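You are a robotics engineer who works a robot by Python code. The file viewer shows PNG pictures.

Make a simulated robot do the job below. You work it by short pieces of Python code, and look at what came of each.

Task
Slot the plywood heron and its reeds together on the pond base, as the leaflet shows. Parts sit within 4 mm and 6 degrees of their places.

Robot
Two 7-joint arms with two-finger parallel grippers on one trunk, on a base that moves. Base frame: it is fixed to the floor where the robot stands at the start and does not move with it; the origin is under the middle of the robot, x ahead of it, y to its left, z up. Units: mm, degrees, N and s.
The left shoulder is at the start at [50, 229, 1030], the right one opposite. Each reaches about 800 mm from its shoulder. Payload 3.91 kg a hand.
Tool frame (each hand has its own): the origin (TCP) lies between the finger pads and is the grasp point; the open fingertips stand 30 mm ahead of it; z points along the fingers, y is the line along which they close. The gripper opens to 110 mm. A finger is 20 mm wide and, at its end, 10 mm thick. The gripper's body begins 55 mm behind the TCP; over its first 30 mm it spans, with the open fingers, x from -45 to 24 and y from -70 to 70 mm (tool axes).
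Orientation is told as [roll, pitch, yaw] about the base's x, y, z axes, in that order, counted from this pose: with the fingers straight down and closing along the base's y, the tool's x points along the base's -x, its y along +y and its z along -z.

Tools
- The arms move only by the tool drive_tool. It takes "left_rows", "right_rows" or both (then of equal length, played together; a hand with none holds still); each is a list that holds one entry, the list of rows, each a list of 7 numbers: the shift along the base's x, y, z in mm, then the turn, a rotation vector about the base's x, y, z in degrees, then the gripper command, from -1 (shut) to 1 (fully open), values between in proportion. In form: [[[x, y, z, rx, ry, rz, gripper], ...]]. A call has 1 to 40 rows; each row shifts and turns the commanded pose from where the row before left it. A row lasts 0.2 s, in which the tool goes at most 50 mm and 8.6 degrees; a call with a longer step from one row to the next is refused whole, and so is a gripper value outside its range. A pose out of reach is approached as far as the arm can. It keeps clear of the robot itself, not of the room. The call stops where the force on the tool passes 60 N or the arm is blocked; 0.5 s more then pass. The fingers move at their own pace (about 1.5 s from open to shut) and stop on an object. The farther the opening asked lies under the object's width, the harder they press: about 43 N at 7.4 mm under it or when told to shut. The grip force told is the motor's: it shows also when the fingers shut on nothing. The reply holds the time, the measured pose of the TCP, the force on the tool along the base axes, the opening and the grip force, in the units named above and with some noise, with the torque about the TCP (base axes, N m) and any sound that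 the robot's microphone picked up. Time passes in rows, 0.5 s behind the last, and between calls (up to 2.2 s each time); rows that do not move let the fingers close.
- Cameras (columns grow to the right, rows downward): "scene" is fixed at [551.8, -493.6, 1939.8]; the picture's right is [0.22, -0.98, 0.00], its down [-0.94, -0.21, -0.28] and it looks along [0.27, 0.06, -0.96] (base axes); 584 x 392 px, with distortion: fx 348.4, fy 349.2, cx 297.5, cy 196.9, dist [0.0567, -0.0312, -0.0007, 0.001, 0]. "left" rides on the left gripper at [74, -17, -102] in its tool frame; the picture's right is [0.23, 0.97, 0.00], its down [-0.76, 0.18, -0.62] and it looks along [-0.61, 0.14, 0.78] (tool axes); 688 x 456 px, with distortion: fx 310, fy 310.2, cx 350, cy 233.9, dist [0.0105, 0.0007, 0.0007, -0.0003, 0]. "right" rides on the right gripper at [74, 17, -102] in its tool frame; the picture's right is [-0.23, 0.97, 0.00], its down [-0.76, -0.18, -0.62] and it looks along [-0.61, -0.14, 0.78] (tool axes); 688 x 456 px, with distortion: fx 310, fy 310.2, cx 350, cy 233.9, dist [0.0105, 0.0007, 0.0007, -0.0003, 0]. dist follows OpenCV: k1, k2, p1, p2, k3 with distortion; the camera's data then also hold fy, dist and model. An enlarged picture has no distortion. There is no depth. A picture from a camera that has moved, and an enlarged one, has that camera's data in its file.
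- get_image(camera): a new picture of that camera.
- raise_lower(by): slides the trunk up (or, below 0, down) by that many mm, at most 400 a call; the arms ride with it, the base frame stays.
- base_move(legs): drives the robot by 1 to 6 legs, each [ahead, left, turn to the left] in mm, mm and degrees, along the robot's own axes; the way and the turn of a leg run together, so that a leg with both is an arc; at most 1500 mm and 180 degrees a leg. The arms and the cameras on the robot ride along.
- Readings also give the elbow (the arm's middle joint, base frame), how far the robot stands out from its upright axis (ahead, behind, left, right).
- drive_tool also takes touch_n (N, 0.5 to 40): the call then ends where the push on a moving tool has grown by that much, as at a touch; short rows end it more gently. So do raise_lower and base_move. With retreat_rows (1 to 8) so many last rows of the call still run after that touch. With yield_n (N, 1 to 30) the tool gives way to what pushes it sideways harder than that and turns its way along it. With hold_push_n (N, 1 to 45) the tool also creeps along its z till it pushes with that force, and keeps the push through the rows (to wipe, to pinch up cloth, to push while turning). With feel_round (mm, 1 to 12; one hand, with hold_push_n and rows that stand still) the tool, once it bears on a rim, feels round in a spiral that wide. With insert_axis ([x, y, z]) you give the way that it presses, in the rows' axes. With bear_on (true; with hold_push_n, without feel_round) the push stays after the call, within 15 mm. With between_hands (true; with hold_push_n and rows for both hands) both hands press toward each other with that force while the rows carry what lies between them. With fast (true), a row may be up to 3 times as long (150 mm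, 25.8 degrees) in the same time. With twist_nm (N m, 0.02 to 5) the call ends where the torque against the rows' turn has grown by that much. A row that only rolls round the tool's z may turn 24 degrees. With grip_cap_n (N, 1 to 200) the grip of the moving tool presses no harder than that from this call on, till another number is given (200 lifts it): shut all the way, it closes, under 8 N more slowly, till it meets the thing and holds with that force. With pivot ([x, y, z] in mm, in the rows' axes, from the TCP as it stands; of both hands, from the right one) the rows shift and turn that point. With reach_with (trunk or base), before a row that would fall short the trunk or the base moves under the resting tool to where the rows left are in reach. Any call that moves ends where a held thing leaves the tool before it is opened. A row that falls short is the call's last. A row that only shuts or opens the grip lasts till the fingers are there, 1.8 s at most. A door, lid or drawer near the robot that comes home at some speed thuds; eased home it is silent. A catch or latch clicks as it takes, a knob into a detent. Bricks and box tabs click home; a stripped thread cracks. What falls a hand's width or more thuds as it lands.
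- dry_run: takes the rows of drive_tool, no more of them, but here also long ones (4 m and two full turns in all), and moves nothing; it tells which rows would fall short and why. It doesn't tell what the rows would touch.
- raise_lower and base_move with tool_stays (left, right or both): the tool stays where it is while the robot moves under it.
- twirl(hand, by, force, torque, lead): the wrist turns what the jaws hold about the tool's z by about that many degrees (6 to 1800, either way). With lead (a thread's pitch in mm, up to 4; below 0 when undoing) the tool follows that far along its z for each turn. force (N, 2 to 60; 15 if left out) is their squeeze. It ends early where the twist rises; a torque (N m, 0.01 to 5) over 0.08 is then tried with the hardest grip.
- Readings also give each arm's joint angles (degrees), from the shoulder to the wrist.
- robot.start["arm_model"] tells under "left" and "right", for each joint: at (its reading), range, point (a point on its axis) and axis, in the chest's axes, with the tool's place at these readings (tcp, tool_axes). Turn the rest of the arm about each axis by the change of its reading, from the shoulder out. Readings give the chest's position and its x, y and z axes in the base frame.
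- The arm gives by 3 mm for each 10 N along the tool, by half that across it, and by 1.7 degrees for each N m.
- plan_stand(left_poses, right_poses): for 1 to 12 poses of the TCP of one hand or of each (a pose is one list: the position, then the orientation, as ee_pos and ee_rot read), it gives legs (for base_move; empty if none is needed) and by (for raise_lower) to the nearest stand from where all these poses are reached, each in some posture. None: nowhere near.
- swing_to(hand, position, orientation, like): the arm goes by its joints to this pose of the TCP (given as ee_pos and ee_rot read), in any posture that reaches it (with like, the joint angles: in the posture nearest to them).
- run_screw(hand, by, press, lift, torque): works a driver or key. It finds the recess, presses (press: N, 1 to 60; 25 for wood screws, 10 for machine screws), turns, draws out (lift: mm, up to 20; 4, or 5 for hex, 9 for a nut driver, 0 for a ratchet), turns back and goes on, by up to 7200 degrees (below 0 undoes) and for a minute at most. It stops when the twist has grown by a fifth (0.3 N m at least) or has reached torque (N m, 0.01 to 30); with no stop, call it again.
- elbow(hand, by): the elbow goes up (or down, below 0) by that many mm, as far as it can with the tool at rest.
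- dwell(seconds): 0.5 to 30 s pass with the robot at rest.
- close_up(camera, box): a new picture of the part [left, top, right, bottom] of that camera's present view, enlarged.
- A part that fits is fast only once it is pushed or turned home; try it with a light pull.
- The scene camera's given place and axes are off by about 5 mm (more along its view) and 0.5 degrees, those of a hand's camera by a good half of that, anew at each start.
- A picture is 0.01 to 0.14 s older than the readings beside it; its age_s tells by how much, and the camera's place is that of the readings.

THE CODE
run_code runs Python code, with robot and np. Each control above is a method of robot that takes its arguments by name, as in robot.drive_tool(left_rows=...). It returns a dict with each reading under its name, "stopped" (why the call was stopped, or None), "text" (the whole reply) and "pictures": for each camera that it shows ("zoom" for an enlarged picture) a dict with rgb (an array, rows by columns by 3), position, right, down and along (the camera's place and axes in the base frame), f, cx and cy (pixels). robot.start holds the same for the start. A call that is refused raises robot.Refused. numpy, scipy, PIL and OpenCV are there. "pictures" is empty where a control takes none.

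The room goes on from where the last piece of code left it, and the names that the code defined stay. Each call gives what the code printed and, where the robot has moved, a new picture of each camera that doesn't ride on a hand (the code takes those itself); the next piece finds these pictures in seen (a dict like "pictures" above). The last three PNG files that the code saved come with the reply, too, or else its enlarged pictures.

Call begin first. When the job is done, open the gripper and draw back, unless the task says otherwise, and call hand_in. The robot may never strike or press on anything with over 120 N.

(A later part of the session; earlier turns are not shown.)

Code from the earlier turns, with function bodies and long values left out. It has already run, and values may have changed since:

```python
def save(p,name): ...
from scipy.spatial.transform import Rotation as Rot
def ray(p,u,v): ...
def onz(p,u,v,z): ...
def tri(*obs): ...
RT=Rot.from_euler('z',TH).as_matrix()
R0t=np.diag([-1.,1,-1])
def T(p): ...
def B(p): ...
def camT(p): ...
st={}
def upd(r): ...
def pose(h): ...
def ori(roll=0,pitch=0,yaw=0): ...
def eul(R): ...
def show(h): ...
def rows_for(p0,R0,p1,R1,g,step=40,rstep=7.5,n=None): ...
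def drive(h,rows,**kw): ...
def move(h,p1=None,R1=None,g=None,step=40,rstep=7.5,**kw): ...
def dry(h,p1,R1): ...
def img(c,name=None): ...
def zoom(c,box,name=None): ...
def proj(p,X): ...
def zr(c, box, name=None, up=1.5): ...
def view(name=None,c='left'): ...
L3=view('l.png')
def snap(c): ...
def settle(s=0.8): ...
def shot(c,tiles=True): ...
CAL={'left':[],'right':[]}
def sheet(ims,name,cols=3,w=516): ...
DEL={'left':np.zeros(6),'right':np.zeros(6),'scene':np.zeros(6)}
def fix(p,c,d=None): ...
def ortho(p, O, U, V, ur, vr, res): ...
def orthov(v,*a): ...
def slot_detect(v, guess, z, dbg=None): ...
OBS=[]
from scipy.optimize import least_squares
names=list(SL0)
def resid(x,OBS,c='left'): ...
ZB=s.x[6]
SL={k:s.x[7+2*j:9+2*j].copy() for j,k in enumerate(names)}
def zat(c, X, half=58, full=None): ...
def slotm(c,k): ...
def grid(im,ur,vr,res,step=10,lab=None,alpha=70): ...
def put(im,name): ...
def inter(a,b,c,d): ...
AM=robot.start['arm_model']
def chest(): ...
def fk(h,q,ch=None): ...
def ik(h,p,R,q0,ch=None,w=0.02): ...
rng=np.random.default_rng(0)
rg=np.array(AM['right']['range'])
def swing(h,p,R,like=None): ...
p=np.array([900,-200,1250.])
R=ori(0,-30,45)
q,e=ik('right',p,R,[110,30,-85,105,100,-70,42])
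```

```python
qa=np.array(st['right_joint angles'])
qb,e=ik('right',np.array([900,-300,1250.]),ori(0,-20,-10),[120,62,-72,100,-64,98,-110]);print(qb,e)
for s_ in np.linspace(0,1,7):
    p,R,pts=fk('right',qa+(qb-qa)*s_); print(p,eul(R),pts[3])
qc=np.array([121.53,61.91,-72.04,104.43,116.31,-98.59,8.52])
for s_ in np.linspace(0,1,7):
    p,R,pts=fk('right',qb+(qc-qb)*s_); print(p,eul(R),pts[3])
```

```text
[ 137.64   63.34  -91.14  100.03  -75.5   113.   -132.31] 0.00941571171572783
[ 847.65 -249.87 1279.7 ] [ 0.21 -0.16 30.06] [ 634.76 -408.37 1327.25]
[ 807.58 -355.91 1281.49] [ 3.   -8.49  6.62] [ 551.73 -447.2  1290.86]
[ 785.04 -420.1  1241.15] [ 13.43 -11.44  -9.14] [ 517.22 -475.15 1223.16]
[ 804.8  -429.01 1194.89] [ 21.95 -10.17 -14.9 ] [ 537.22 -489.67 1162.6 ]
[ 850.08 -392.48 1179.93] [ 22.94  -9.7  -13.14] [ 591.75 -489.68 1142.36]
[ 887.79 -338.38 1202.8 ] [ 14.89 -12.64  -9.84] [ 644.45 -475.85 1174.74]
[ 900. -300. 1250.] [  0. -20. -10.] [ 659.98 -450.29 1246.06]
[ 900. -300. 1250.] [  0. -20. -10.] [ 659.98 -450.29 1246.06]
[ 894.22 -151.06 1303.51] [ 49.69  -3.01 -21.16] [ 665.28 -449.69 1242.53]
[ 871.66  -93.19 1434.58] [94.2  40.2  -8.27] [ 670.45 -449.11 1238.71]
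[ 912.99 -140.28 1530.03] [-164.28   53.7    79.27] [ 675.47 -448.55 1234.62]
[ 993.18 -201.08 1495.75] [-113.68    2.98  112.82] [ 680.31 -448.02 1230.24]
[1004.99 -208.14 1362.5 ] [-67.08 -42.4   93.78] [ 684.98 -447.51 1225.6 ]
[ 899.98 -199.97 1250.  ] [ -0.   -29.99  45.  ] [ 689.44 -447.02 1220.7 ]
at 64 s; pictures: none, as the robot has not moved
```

```python
def swingq(h,q):
    p,R,_=fk(h,q); swing(h,p,R,q); show(h)
try:
    swingq('right',qa+(qb-qa)*0.5)
    swingq('right',qb)
    for s_ in (0.25,0.45,0.7,1.0): swingq('right',qb+(qc-qb)*s_)
except robot.Refused as ex: print(ex)
```

```text
right pos [ 804.72 -429.4  1194.1 ] rot [ 22.1 -10.3 -15.1] F [-1.11  0.24 -0.3 ] w 109.7 gf 0.0 q [41.1, 114.4, -15.3, 96.1, -47.5, 98.9, -162.5] stop None
right pos [ 900.07 -302.17 1249.9 ] rot [ -0.  -20.  -10.1] F [0.05 0.58 0.4 ] w 109.7 gf 0.1 q [145.1, 63.0, -100.7, 100.0, -73.1, 109.8, -133.3] stop None
right pos [ 878.45 -107.82 1365.7 ] rot [ 70.8  17.1 -19.5] F [-0.58 -0.17  0.6 ] w 109.7 gf 0.1 q [129.7, 62.8, -81.3, 101.0, -29.7, 61.1, -95.4] stop None
right pos [ 893.72 -122.   1511.6 ] rot [161.4  59.9  48.7] F [ 0.26 -0.76  1.1 ] w 109.7 gf 0.1 q [127.7, 62.7, -79.2, 102.1, 5.9, 17.8, -64.6] stop None
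right pos [1004.78 -210.04 1473.8 ] rot [-106.7   -8.   113. ] F [ 0.44 -0.68  0.3 ] w 109.7 gf 0.0 q [125.4, 62.2, -76.3, 103.0, 59.1, -36.0, -34.4] stop None
right pos [ 900.2  -202.34 1248.9 ] rot [  0.1 -30.1  44.8] F [ 0.01  0.45 -0.2 ] w 109.7 gf 0.1 q [121.0, 62.3, -71.6, 104.8, 116.2, -98.5, 8.7] stop None
at 78 s; pictures: scene
```

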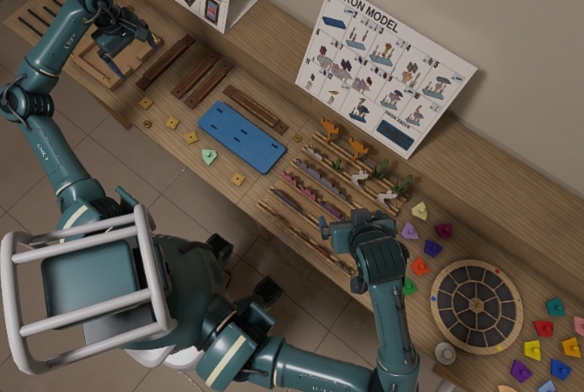

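```python
for tgt,o in [([950,100,1080],ori(0,-10,60)),([980,180,1030],ori(0,0,90)),([930,200,1020],ori(0,-10,45)),([920,230,1000],ori(0,-20,10)),([1000,200,1000],ori(0,-25,120)),([960,150,1050],ori(0,-25,80)),([980,220,1000],ori(20,-10,90)),([940,200,980],ori(0,-35,45)),([950,190,980],ori(-20,-15,70))]:
    d=dry('right',tgt,o)
    if 'every row' not in d: print(tgt,d[:150]); continue
    move('right',tgt,o); show('right')
    v=shot('right',False); v['tiles']=[]
    for k in names:
        v['tiles'].append(zat('right',[*SL[k],ZB],70,v['full']))
    CAL['right'].append(v)
sheet([np.ascontiguousarray(v['full']['rgb'][::-1,::-1]) for v in CAL['right']],'s.png')
save(CAL['right'][-1]['tiles'][2],'a.png')
```

```text
right pos [ 950.18  101.49 1079.8 ] rot [-0.3 -9.8 60.2] F [ 0.32  0.26 -0.2 ] w 109.7 gf 0.0 q [108.0, 9.0, -87.8, 85.5, 104.3, -87.0, 17.1] stop None
right pos [ 978.67  178.35 1029.  ] rot [ 0.5  0.  89.9] F [-0.27 -0.13  0.1 ] w 109.7 gf 0.1 q [101.9, -14.0, -90.2, 53.3, 101.7, -94.5, -22.9] stop None
right pos [ 931.51  200.94 1020.9 ] rot [ -0.3 -10.1  45. ] F [-0.31  0.18  0.1 ] w 109.7 gf 0.0 q [105.9, -8.8, -93.4, 75.0, 100.1, -80.7, 38.4] stop None
right pos [ 918.16  229.36 1001.6 ] rot [ -0.1 -20.2   9.9] F [ 0.17 -0.36  0.  ] w 109.7 gf 0.0 q [108.8, -16.2, -99.4, 77.4, 90.9, -77.3, 83.8] stop None
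right pos [1000.94  201.72  998.7 ] rot [ -0.  -24.9 120.4] F [ 0.04 -0.09  0.2 ] w 109.7 gf 0.0 q [92.1, -11.3, -83.1, 45.2, 109.3, -85.0, -64.2] stop None
right pos [ 958.77  149.13 1048.9 ] rot [ -0.3 -25.2  79.8] F [ 0.28  0.8  -0.3 ] w 109.7 gf 0.1 q [100.6, 9.6, -86.9, 86.8, 100.9, -70.2, -2.4] stop None
[980, 220, 1000] right hand would fall short: row 3 (row 3: joint 2 at its end (1 is at the shoulder); short by 9.0 mm and 3.0 degrees; no clear posture reaches the la
right pos [944.15 202.58 980.8 ] rot [  0.6 -35.2  45.1] F [-0.49  0.32 -0.4 ] w 109.7 gf 0.0 q [100.7, 1.5, -99.3, 96.6, 70.1, -57.9, 58.6] stop None
right pos [947.45 187.41 979.7 ] rot [-20.5 -14.7  69.8] F [ 0.53 -0.41 -0.3 ] w 109.7 gf 0.0 q [106.4, -7.3, -102.2, 87.0, 81.9, -72.5, 29.7] stop None
at 100 s; pictures: scene, s.png, a.png
```

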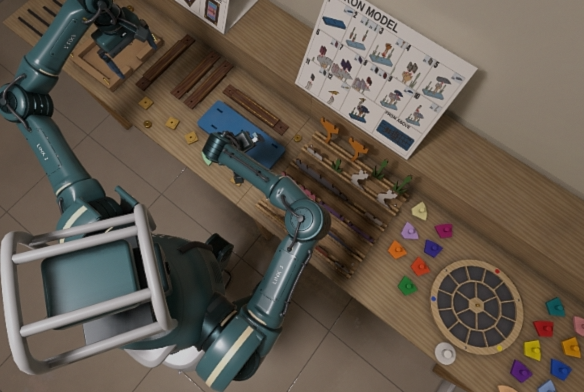

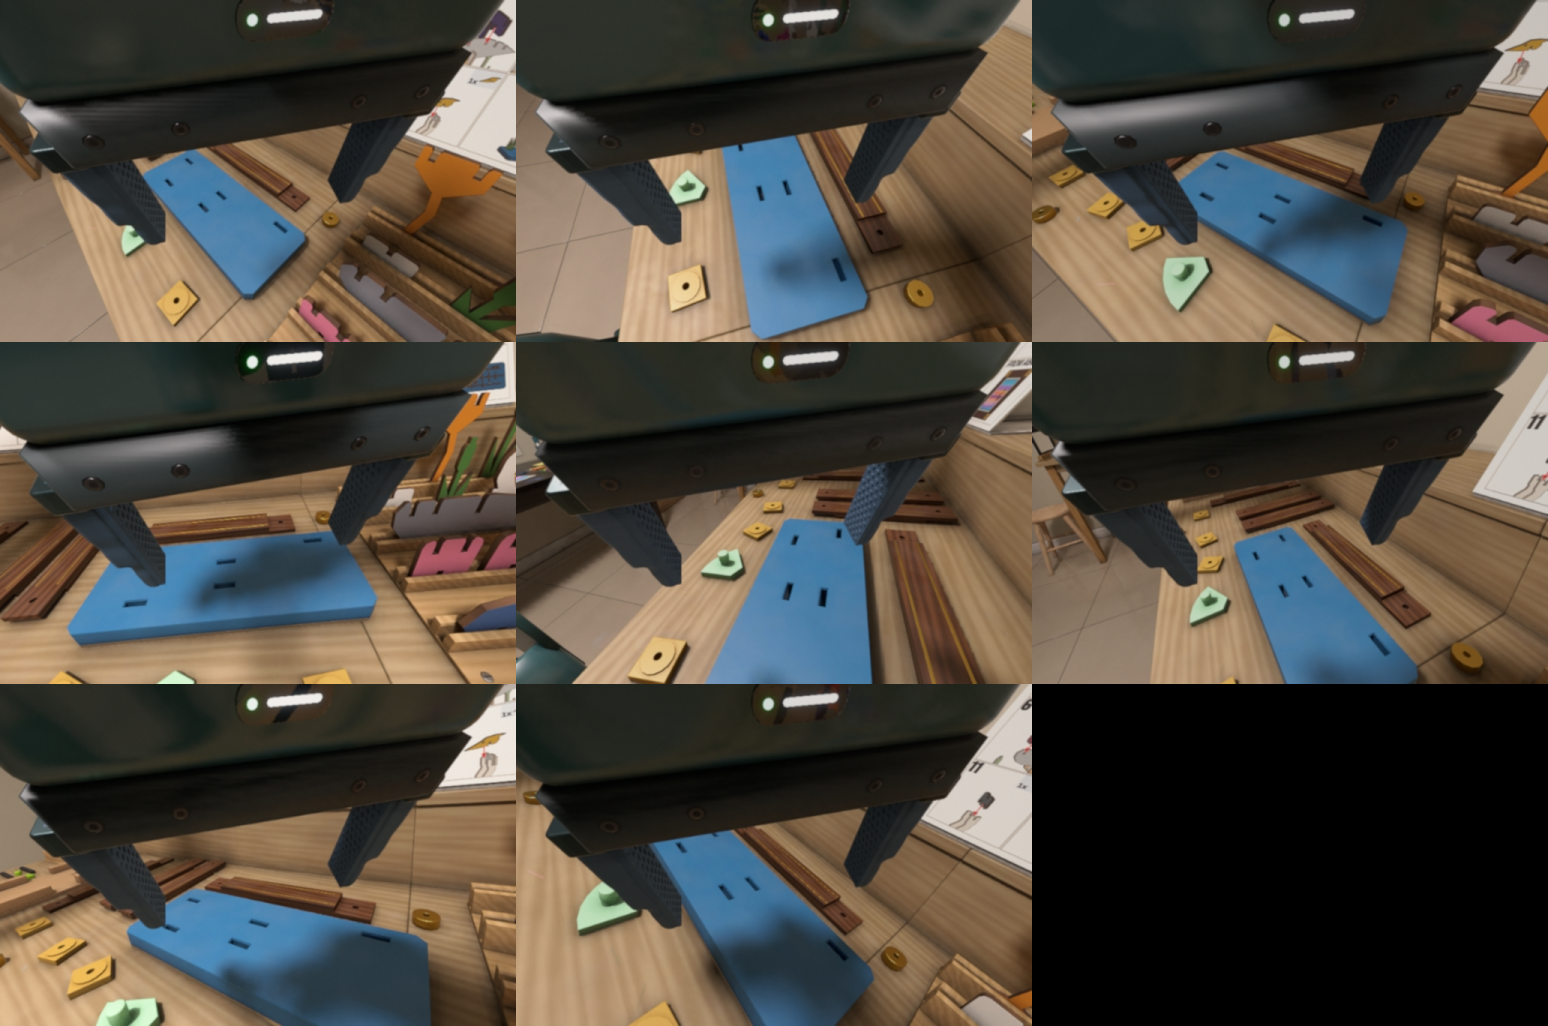

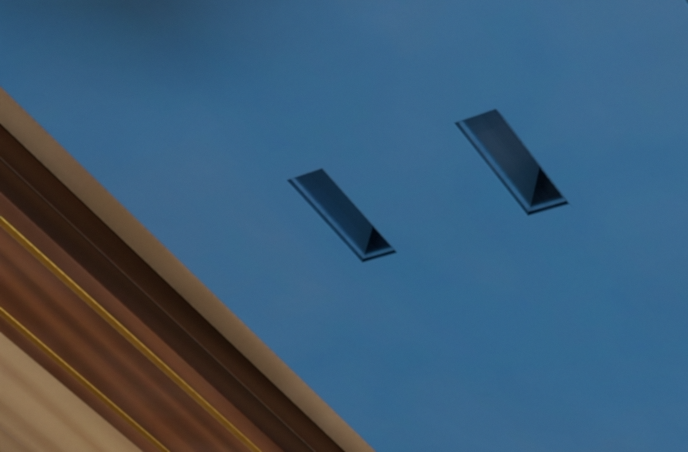

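```python
OB2=[('left',)+o for o in OBS]
dbg=[]
for i,v in enumerate(CAL['right']):
    for j,k in enumerate(names):
        o=slot_detect({'tiles':[v['tiles'][j]],'full':v['full'],'c':'right'},SL[k],ZB,dbg)
        if o and o[0].get('dist') is None: OB2.append(('right',i,k,o[0],o[1])); print(i,k,o[2][:2]-SL[k],np.array(o[3]))
sheet(dbg,'s.png',8,192)
MOD={'A':(32-150,28),'B':(58-150,-30),'L1':(0,18),'L2':(0,-18),'C':(112,42)}
def bpt(bp,u,y,z=0):
    a=np.radians(bp[3]); return np.array([bp[0]+u*np.sin(a)+y*np.cos(a),bp[1]-u*np.cos(a)+y*np.sin(a),bp[2]+z])
views=sorted({(o[0],o[1]) for o in OB2})
def res2(x):
    D={'left':x[:6],'right':x[6:12]}; bp=x[12:16]; out=[]; E=x[16:].reshape(-1,6)
    for c,i,k,t,uv in OB2:
        q=fix(t,c,D[c]+E[views.index((c,i))]); o,dr=ray(q,*uv); e=bpt(bp,*MOD[k])-o
        e=e-dr*(e@dr); w=1/0.12 if t.get('dist') is None else 1/0.5
        out+=[w*e@q['right'],w*e@q['down']]
    sg=np.array([3,3,3,.35,.35,.35])
    return np.r_[out,x[:6]/sg,x[6:12]/sg,(E/np.array([.5,.5,.5,.1,.1,.1])).ravel()]
x0=np.r_[DEL['left'],np.zeros(6),1004.7,267.7,874.7,0.55,np.zeros(6*len(views))]
s=least_squares(res2,x0,loss='soft_l1')
print(s.x[:6],s.x[6:12],s.x[12:16]); print(np.sqrt(np.diag(np.linalg.inv(s.jac.T@s.jac)))[:16]); print(s.x[16:].reshape(-1,6)); print(s.fun[:2*len(OB2)].std())
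```

```text
0 A [-3.88 -6.  ] [23.62  8.12]
0 B [-2.69 -5.56] [23.75  8.  ]
0 L1 [-3.   -3.81] [23.75  8.12]
0 L2 [-2.44 -4.06] [23.75  8.  ]
0 C [-2.88 -2.12] [23.88  8.12]
1 L1 [-0.56 -4.44] [23.75  8.  ]
1 L2 [ 0.19 -4.56] [23.75  8.  ]
1 C [-0.56 -2.56] [24.   8.5]
2 A [-4.94 -3.81] [23.75  8.25]
2 B [-3.62 -3.19] [23.75  8.12]
2 L1 [-4.06 -1.75] [23.88  8.25]
2 L2 [-3.25 -1.94] [24.    8.38]
2 C [-3.94 -0.12] [23.88  8.25]
3 B [-5.69 -0.81] [23.75  8.25]
3 L1 [-6.44  0.88] [24.12  8.25]
3 L2 [-5.25  0.62] [24.12  8.62]
3 C [-6.69  3.25] [23.88  8.25]
4 A [-0.44 -6.  ] [23.62  8.  ]
4 B [ 1.06 -5.56] [23.5  8. ]
4 L1 [ 0.25 -3.19] [23.75  8.12]
4 L2 [ 1.12 -3.5 ] [23.88  8.12]
5 A [-2.25 -5.62] [23.62  8.12]
5 B [-1.19 -5.44] [23.75  8.  ]
5 L1 [-1.31 -3.69] [24.    8.25]
5 L2 [-0.88 -4.  ] [23.88  8.12]
5 C [-1.   -2.19] [24.    8.38]
6 A [-5.62 -5.69] [23.25  8.12]
6 L1 [-4.37 -2.12] [23.62  8.12]
6 L2 [-3.25 -2.25] [23.62  8.12]
7 B [-0.88 -4.31] [23.5   8.12]
7 L1 [-1.44 -2.56] [23.75  8.25]
7 L2 [-0.69 -2.69] [23.75  8.25]
7 C [-1.25 -0.88] [24.12  8.38]
[ 2.74 -1.01  1.78  0.15 -0.01 -0.27] [-0.13  1.97 -1.41 -0.28  0.02  0.1 ] [1004.71  268.01  874.57    0.64]
[0.53 0.73 0.72 0.09 0.11 0.13 0.62 0.85 0.59 0.07 0.13 0.1  0.27 0.27 0.86 0.15]
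[[ 0.07 -0.43  0.09  0.16  0.    0.  ]
 [ 0.19 -0.13  0.22  0.02  0.02 -0.03]
 [-0.23  0.09  0.2  -0.02 -0.05  0.03]
 [ 0.36  0.02  0.33  0.03  0.02  0.04]
 [-0.24  0.8  -0.12 -0.21 -0.01 -0.02]
 [ 0.25  0.06  0.71 -0.02  0.05  0.05]
 [-0.08  0.29 -0.27 -0.04 -0.02  0.  ]
 [-0.09 -0.21 -1.17  0.06 -0.01 -0.05]
 [-0.28 -0.13 -0.4  -0.02 -0.03 -0.05]
 [ 0.14 -0.1  -0.    0.02  0.02  0.  ]
 [-0.22  0.02 -0.21  0.01  0.01  0.01]
 [ 0.41  0.26 -0.41 -0.06  0.1  -0.01]
 [-0.18  0.05  0.06  0.01 -0.04 -0.04]
 [-0.28  0.35  0.56 -0.17 -0.15  0.  ]
 [ 0.09  0.04 -0.06 -0.01 -0.01 -0.01]
 [ 0.29 -0.25  1.14  0.05  0.01  0.09]
 [-0.31  0.03 -0.18  0.    0.   -0.02]
 [ 0.24 -0.62 -0.21  0.09  0.04  0.01]]
0.3368734171984558
at 100 s; pictures: s.png
```

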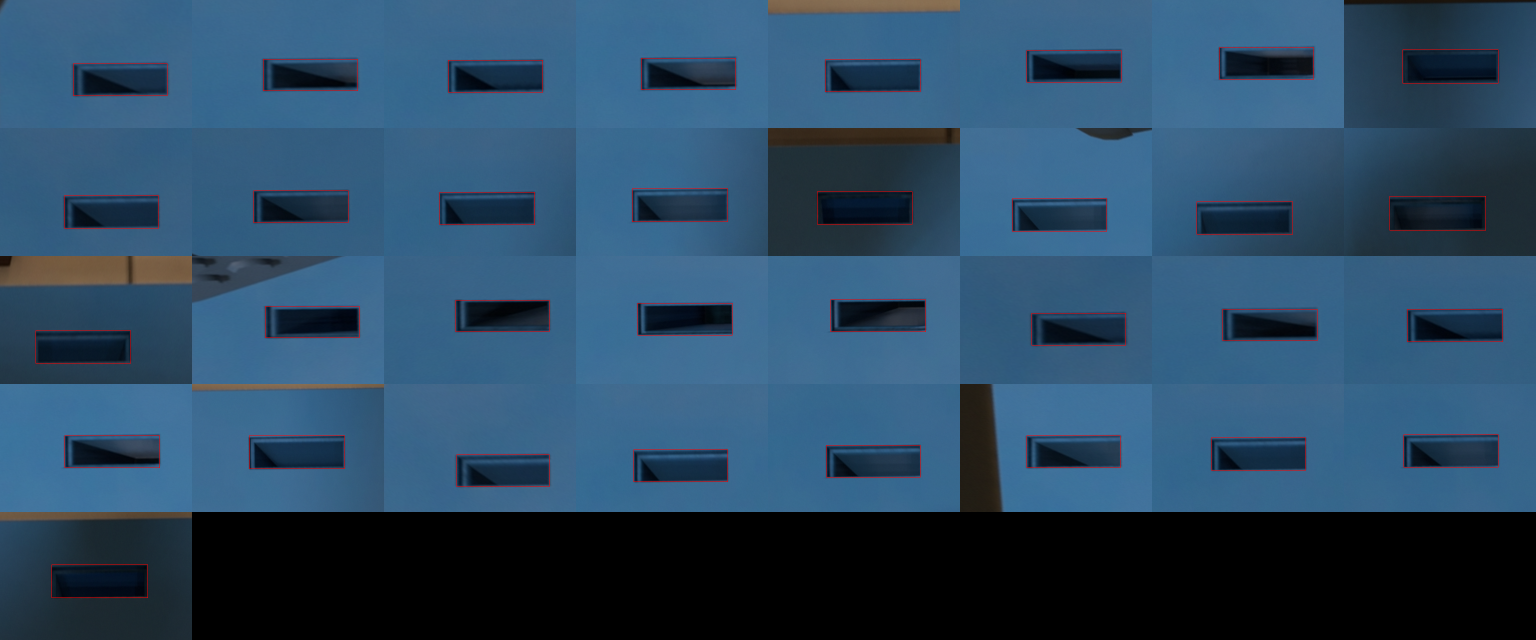

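```python
DEL['left']=s.x[:6].copy();DEL['right']=s.x[6:12].copy();BP=s.x[12:16].copy();ZB=BP[2]
SL={k:bpt(BP,*MOD[k])[:2] for k in names}
def shot6(c):
    v=shot(c,False)
    v['tiles']=[zoom(c,[x,y,x+230,y+152]) for y in(0,130) for x in (40,229,418)]
    return v
move('right',[930,180,1100],ori(0,-15,45))
RV=[]
for tgt,o in [([900,0,1100],ori(0,-10,15)),([900,-120,1100],ori(0,-10,15)),([900,-240,1100],ori(0,-10,15)),([1020,-200,1110],ori(0,0,60)),([1020,-50,1110],ori(0,0,80))]:
    d=dry('right',tgt,o)
    if 'every row' not in d: print(tgt,d[:250]); continue
    move('right',tgt,o); show('right'); RV.append(shot6('right'))
sheet([np.ascontiguousarray(v['full']['rgb'][::-1,::-1]) for v in RV],'s.png',2,688)
```

```text
right pos [ 901.98   -1.5  1099.7 ] rot [  0.2 -10.   14.9] F [0.54 0.48 0.3 ] w 109.7 gf 0.0 q [117.1, 26.6, -90.7, 108.7, 107.5, -89.0, 67.0] stop None
right pos [ 899.84 -122.05 1099.6 ] rot [  0.2 -10.   15.2] F [ 0.01  0.89 -0.5 ] w 109.7 gf 0.1 q [117.3, 48.5, -90.8, 117.2, 107.3, -93.0, 54.0] stop None
right pos [ 900.62 -239.42 1099.4 ] rot [ 0.2 -9.9 14.9] F [ 0.76 -0.19  0.  ] w 109.7 gf 0.1 q [118.6, 67.1, -92.0, 116.3, 105.4, -98.3, 35.5] stop None
right pos [1019.98 -199.18 1111.4 ] rot [ 0.5  0.  60.1] F [-0.52  1.08 -0.3 ] w 109.7 gf 0.0 q [111.2, 40.4, -91.6, 79.3, 104.3, -105.0, -20.0] stop None
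right pos [1020.41  -48.82 1104.7 ] rot [-0.3  0.1 79.9] F [-0.04  0.09  0.  ] w 109.7 gf 0.0 q [110.1, 21.1, -90.5, 74.8, 106.3, -101.3, -25.2] stop None
at 112 s; pictures: scene, s.png
```

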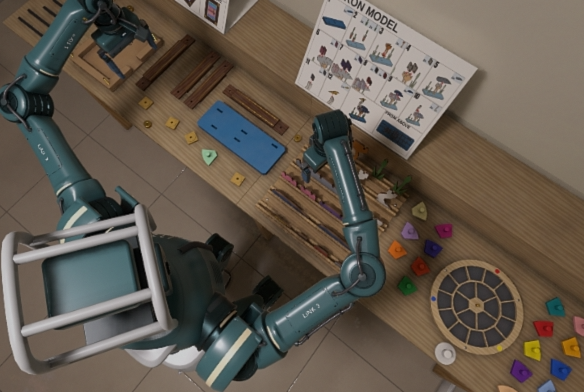

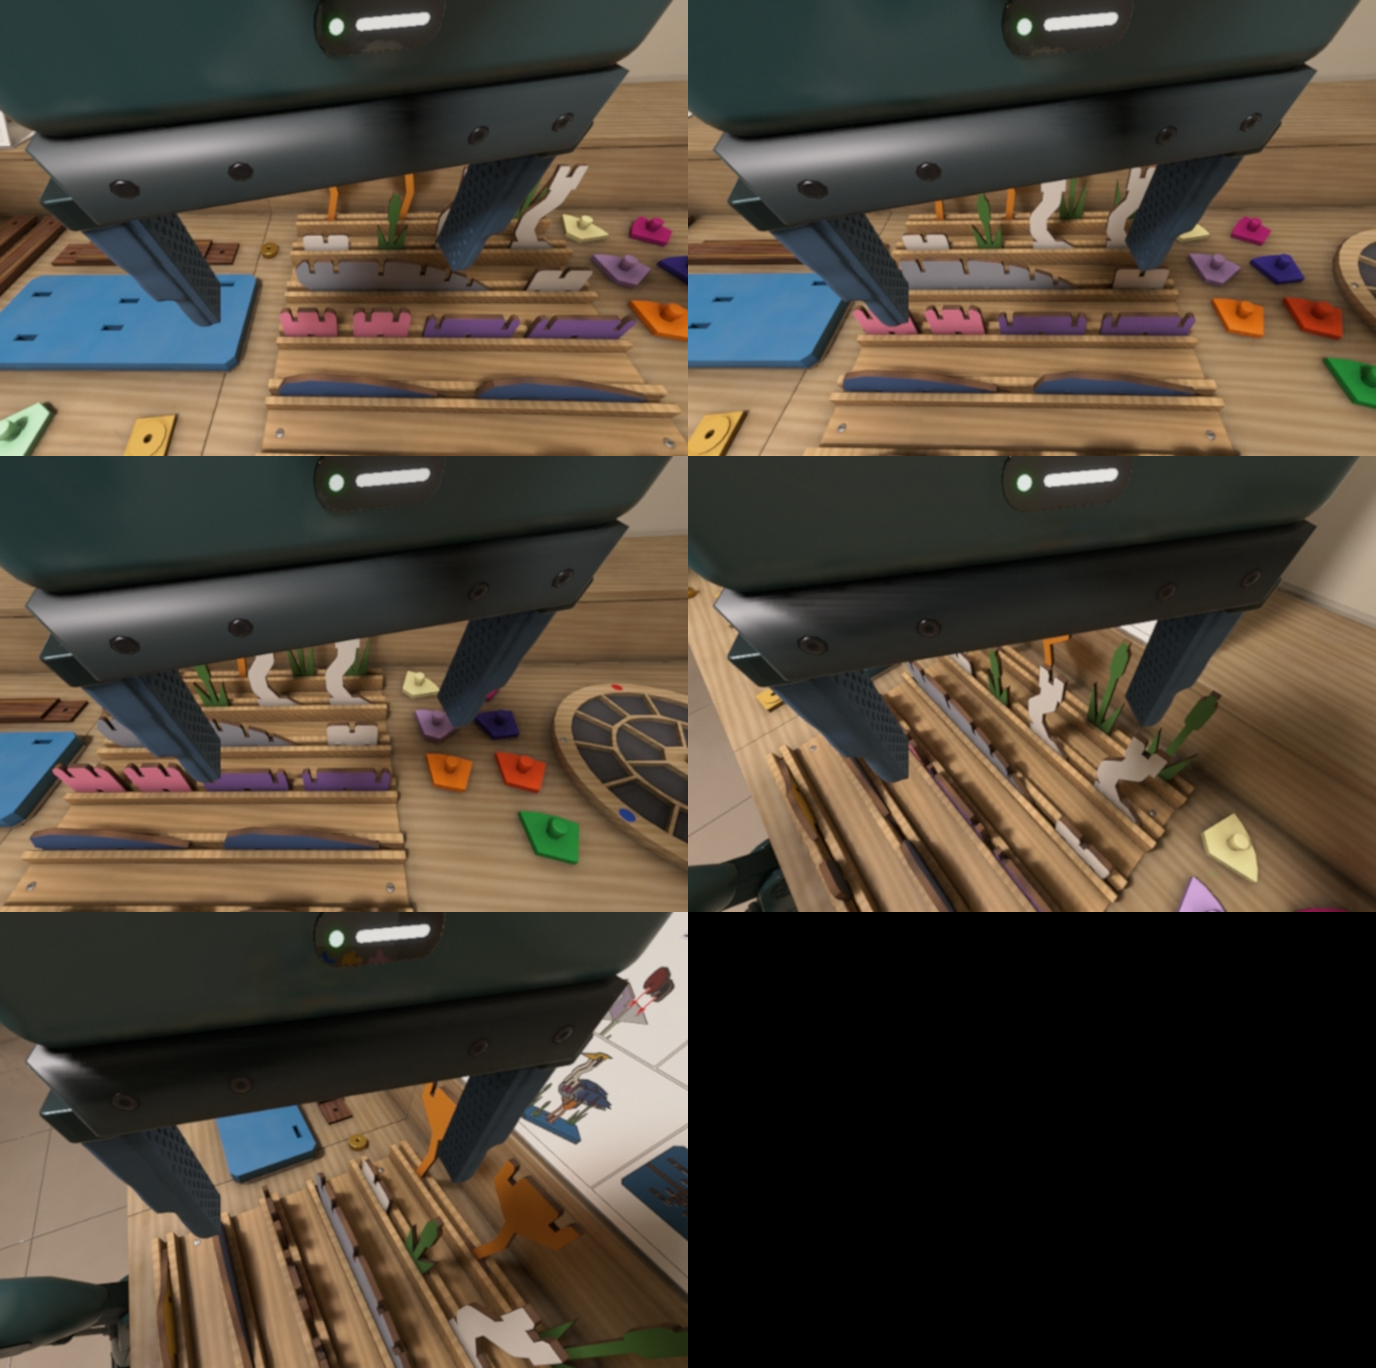

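```python
move('right',[900,0,1110],ori(0,-10,15))
for tgt,o in [([900,0,1040],ori(0,-40,12)),([900,-200,1040],ori(0,-40,12)),([850,-200,1020],ori(0,-15,12)),([850,-20,1020],ori(0,-15,12))]:
    d=dry('right',tgt,o)
    if 'every row' not in d: print(tgt,d[:250]); continue
    move('right',tgt,o); show('right'); RV.append(shot6('right'))
sheet([np.ascontiguousarray(v['full']['rgb'][::-1,::-1]) for v in RV[5:]],'s.png',2,688)
ims=[grid(orthov(RV[i],[0,0,880],[0,1,0],[1,0,0],(120,-330),(1200,830),1.7),(120,-330),(1200,830),1.7,10,20,50) for i in (1,2,3,4)]
sheet(ims,'a.png',2,765)
```

```text
right pos [ 901.25    0.93 1040.4 ] rot [  0.  -39.9  12.2] F [ 0.35 -0.27 -0.5 ] w 109.7 gf 0.0 q [118.1, 28.8, -102.5, 132.9, 68.1, -76.2, 96.9] stop None
right pos [ 902.07 -199.77 1040.  ] rot [  0.1 -40.   12.3] F [ 0.27  0.35 -0.7 ] w 109.7 gf 0.1 q [121.4, 78.4, -108.4, 142.2, 71.4, -68.1, 56.0] stop None
right pos [ 848.74 -200.58 1020.1 ] rot [  0.2 -15.2  11.8] F [ 0.44 -0.23 -0.2 ] w 109.7 gf 0.0 q [123.8, 72.4, -108.6, 138.3, 94.9, -82.4, 52.9] stop None
right pos [ 849.55  -19.85 1023.2 ] rot [ -0.4 -15.2  12.2] F [0.85 0.08 1.  ] w 109.7 gf 0.0 q [121.1, 30.0, -103.2, 129.2, 97.5, -74.5, 84.5] stop None
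at 123 s; pictures: scene, s.png, a.png
```

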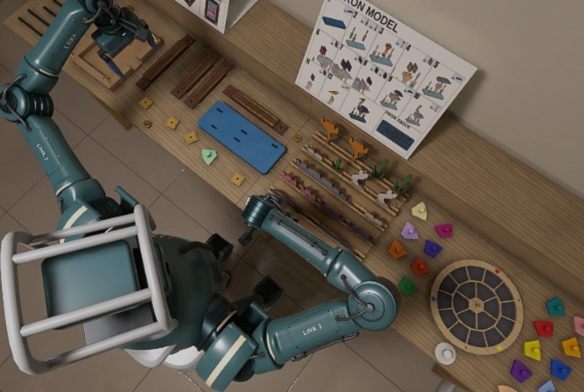

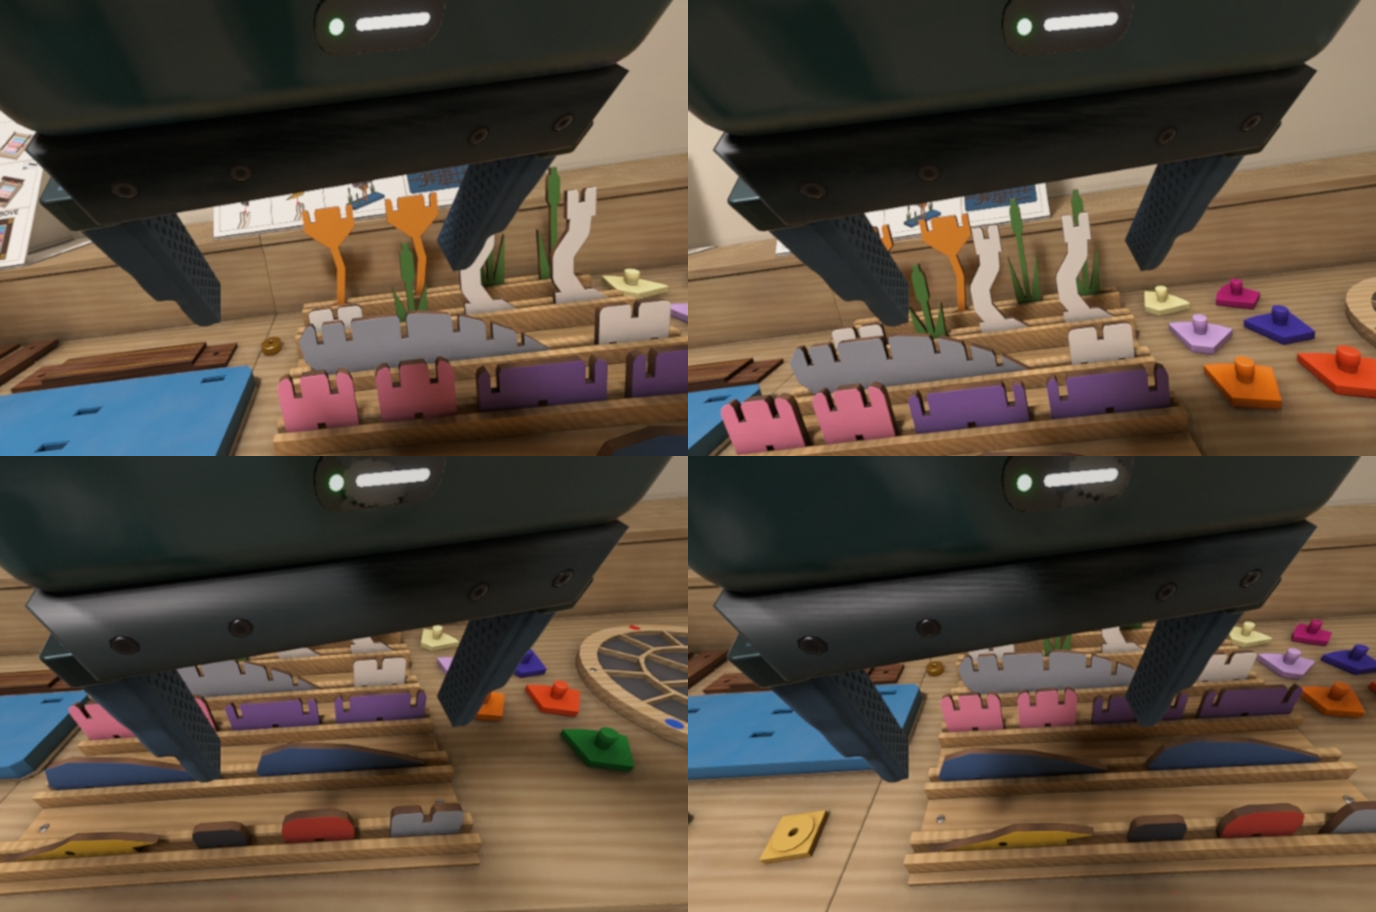

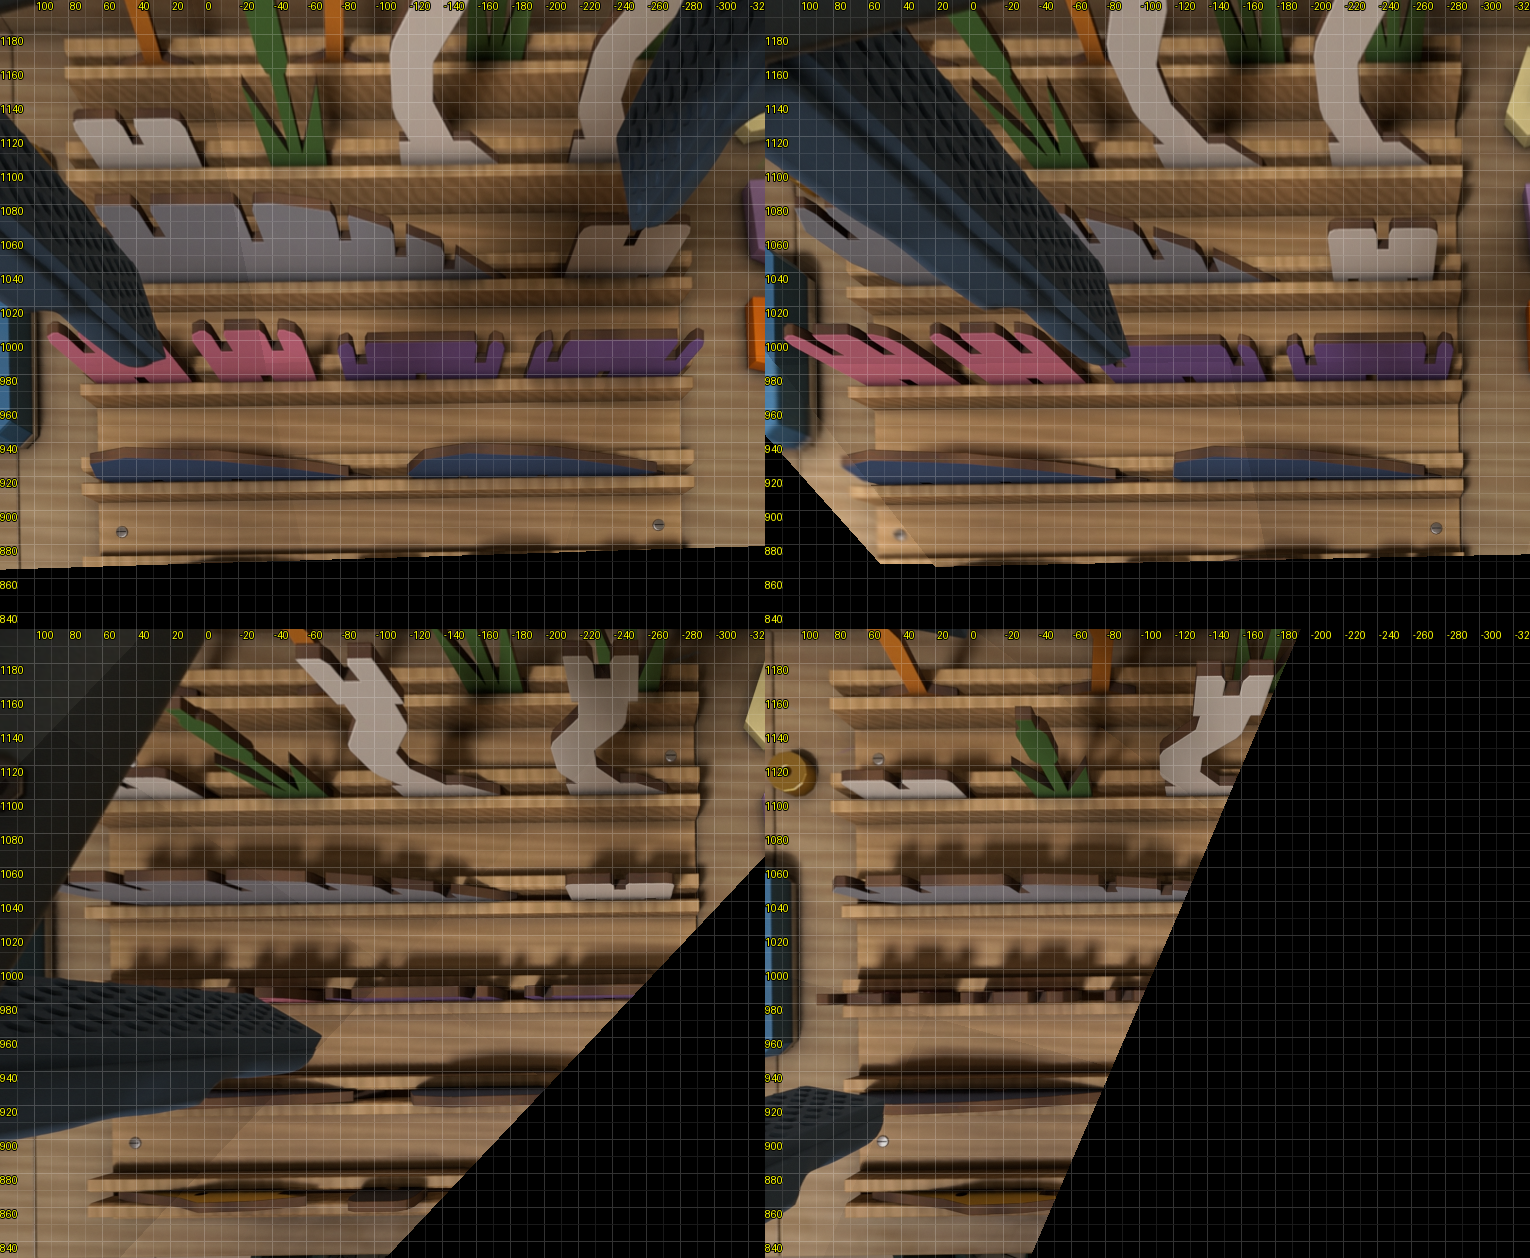

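```python
Rz=Rot.from_euler('z',-0.64,degrees=True).as_matrix()
def conv(p):
    for k in ['position','right','down','along']: p[k]=Rz@p[k]
for v in RV+CAL['left']+CAL['right']:
    conv(v['full'])
    for t in v['tiles']: conv(t)
conv(L3)
TH=np.radians(-25.7+0.64); RT=Rot.from_euler('z',TH).as_matrix()
BP=np.r_[Rz@BP[:3],0.0]; print(BP)
SL={k:bpt(BP,*MOD[k])[:2] for k in names}; print(SL)
ims=[grid(orthov(RV[i],[0,0,880],[0,1,0],[1,0,0],(100,-100),(1200,840),3),(100,-100),(1200,840),3,5,10,50) for i in (0,4)]
sheet(ims,'a.png',2,600)
```

```text
[1007.64  256.77  874.57    0.  ]
{'A': array([1035.64,  374.77]), 'B': array([977.64, 348.77]), 'L1': array([1025.64,  256.77]), 'L2': array([989.64, 256.77]), 'C': array([1049.64,  144.77])}
at 123 s; pictures: a.png
```

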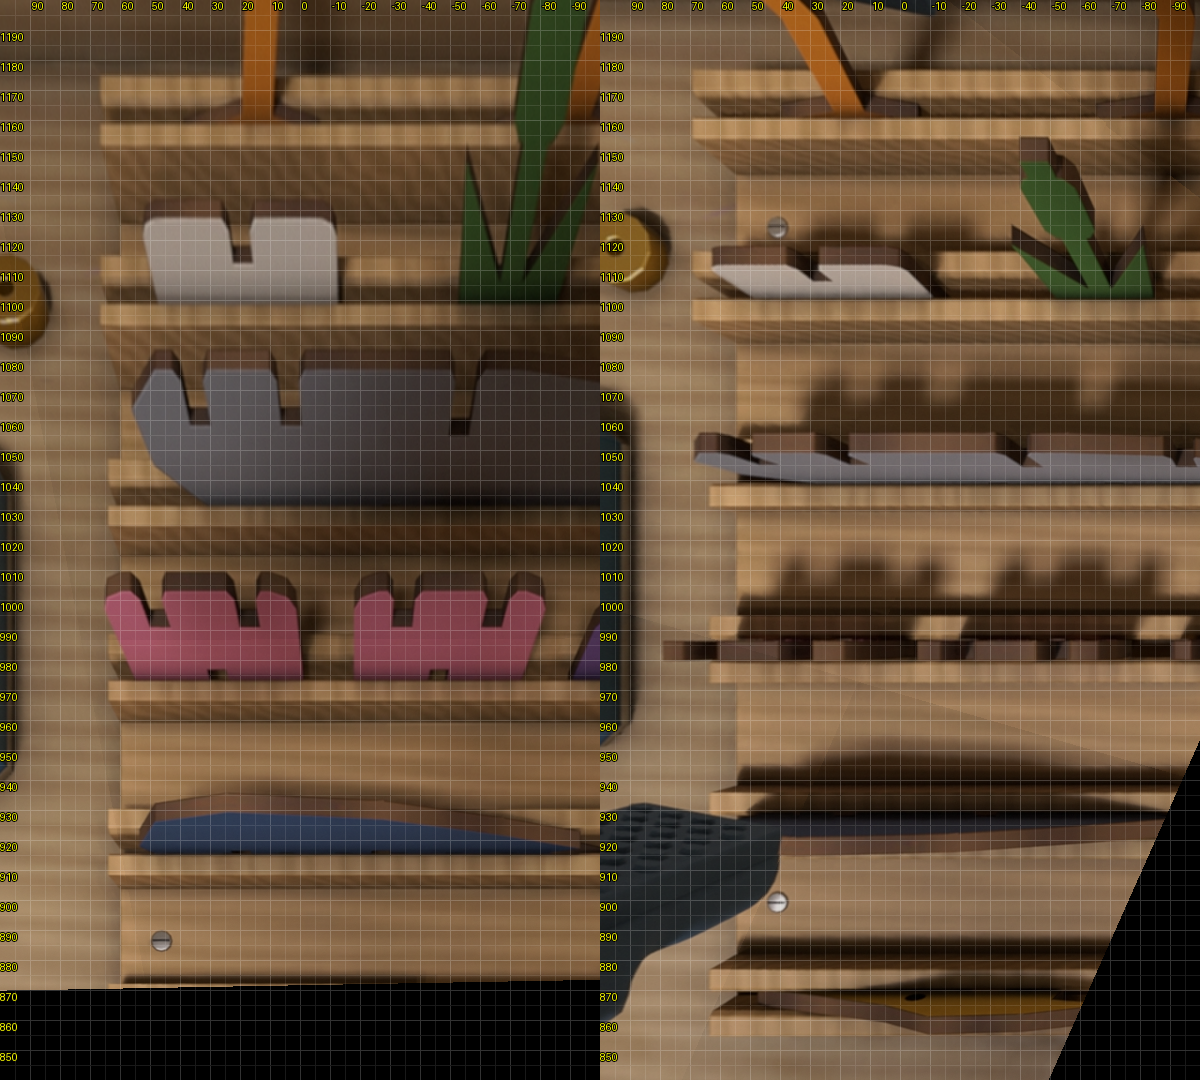

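```python
ROW=[865.5+60*i for i in range(6)]
def rowim(v,i,lr,zr_,res=4,step=5,lab=10):
    return grid(orthov(v,[ROW[i]-3,0,0],[0,1,0],[0,0,1],lr,zr_,res),lr,zr_,res,step,lab,50)
put(np.vstack([rowim(RV[5],5,(80,-300),(1020,870)),rowim(RV[6],5,(80,-300),(1020,870))]),'a.png')
put(np.vstack([rowim(RV[5],4,(80,-300),(1000,865)),rowim(RV[6],4,(80,-300),(1000,865))]),'b.png')
put(np.vstack([rowim(RV[5],3,(80,-300),(930,860)),rowim(RV[1],3,(80,-300),(930,860)),rowim(RV[8],2,(80,-300),(920,860)),rowim(RV[7],2,(80,-300),(920,860))]),'c.png')
```

```text
at 123 s; pictures: a.png, b.png, c.png
```

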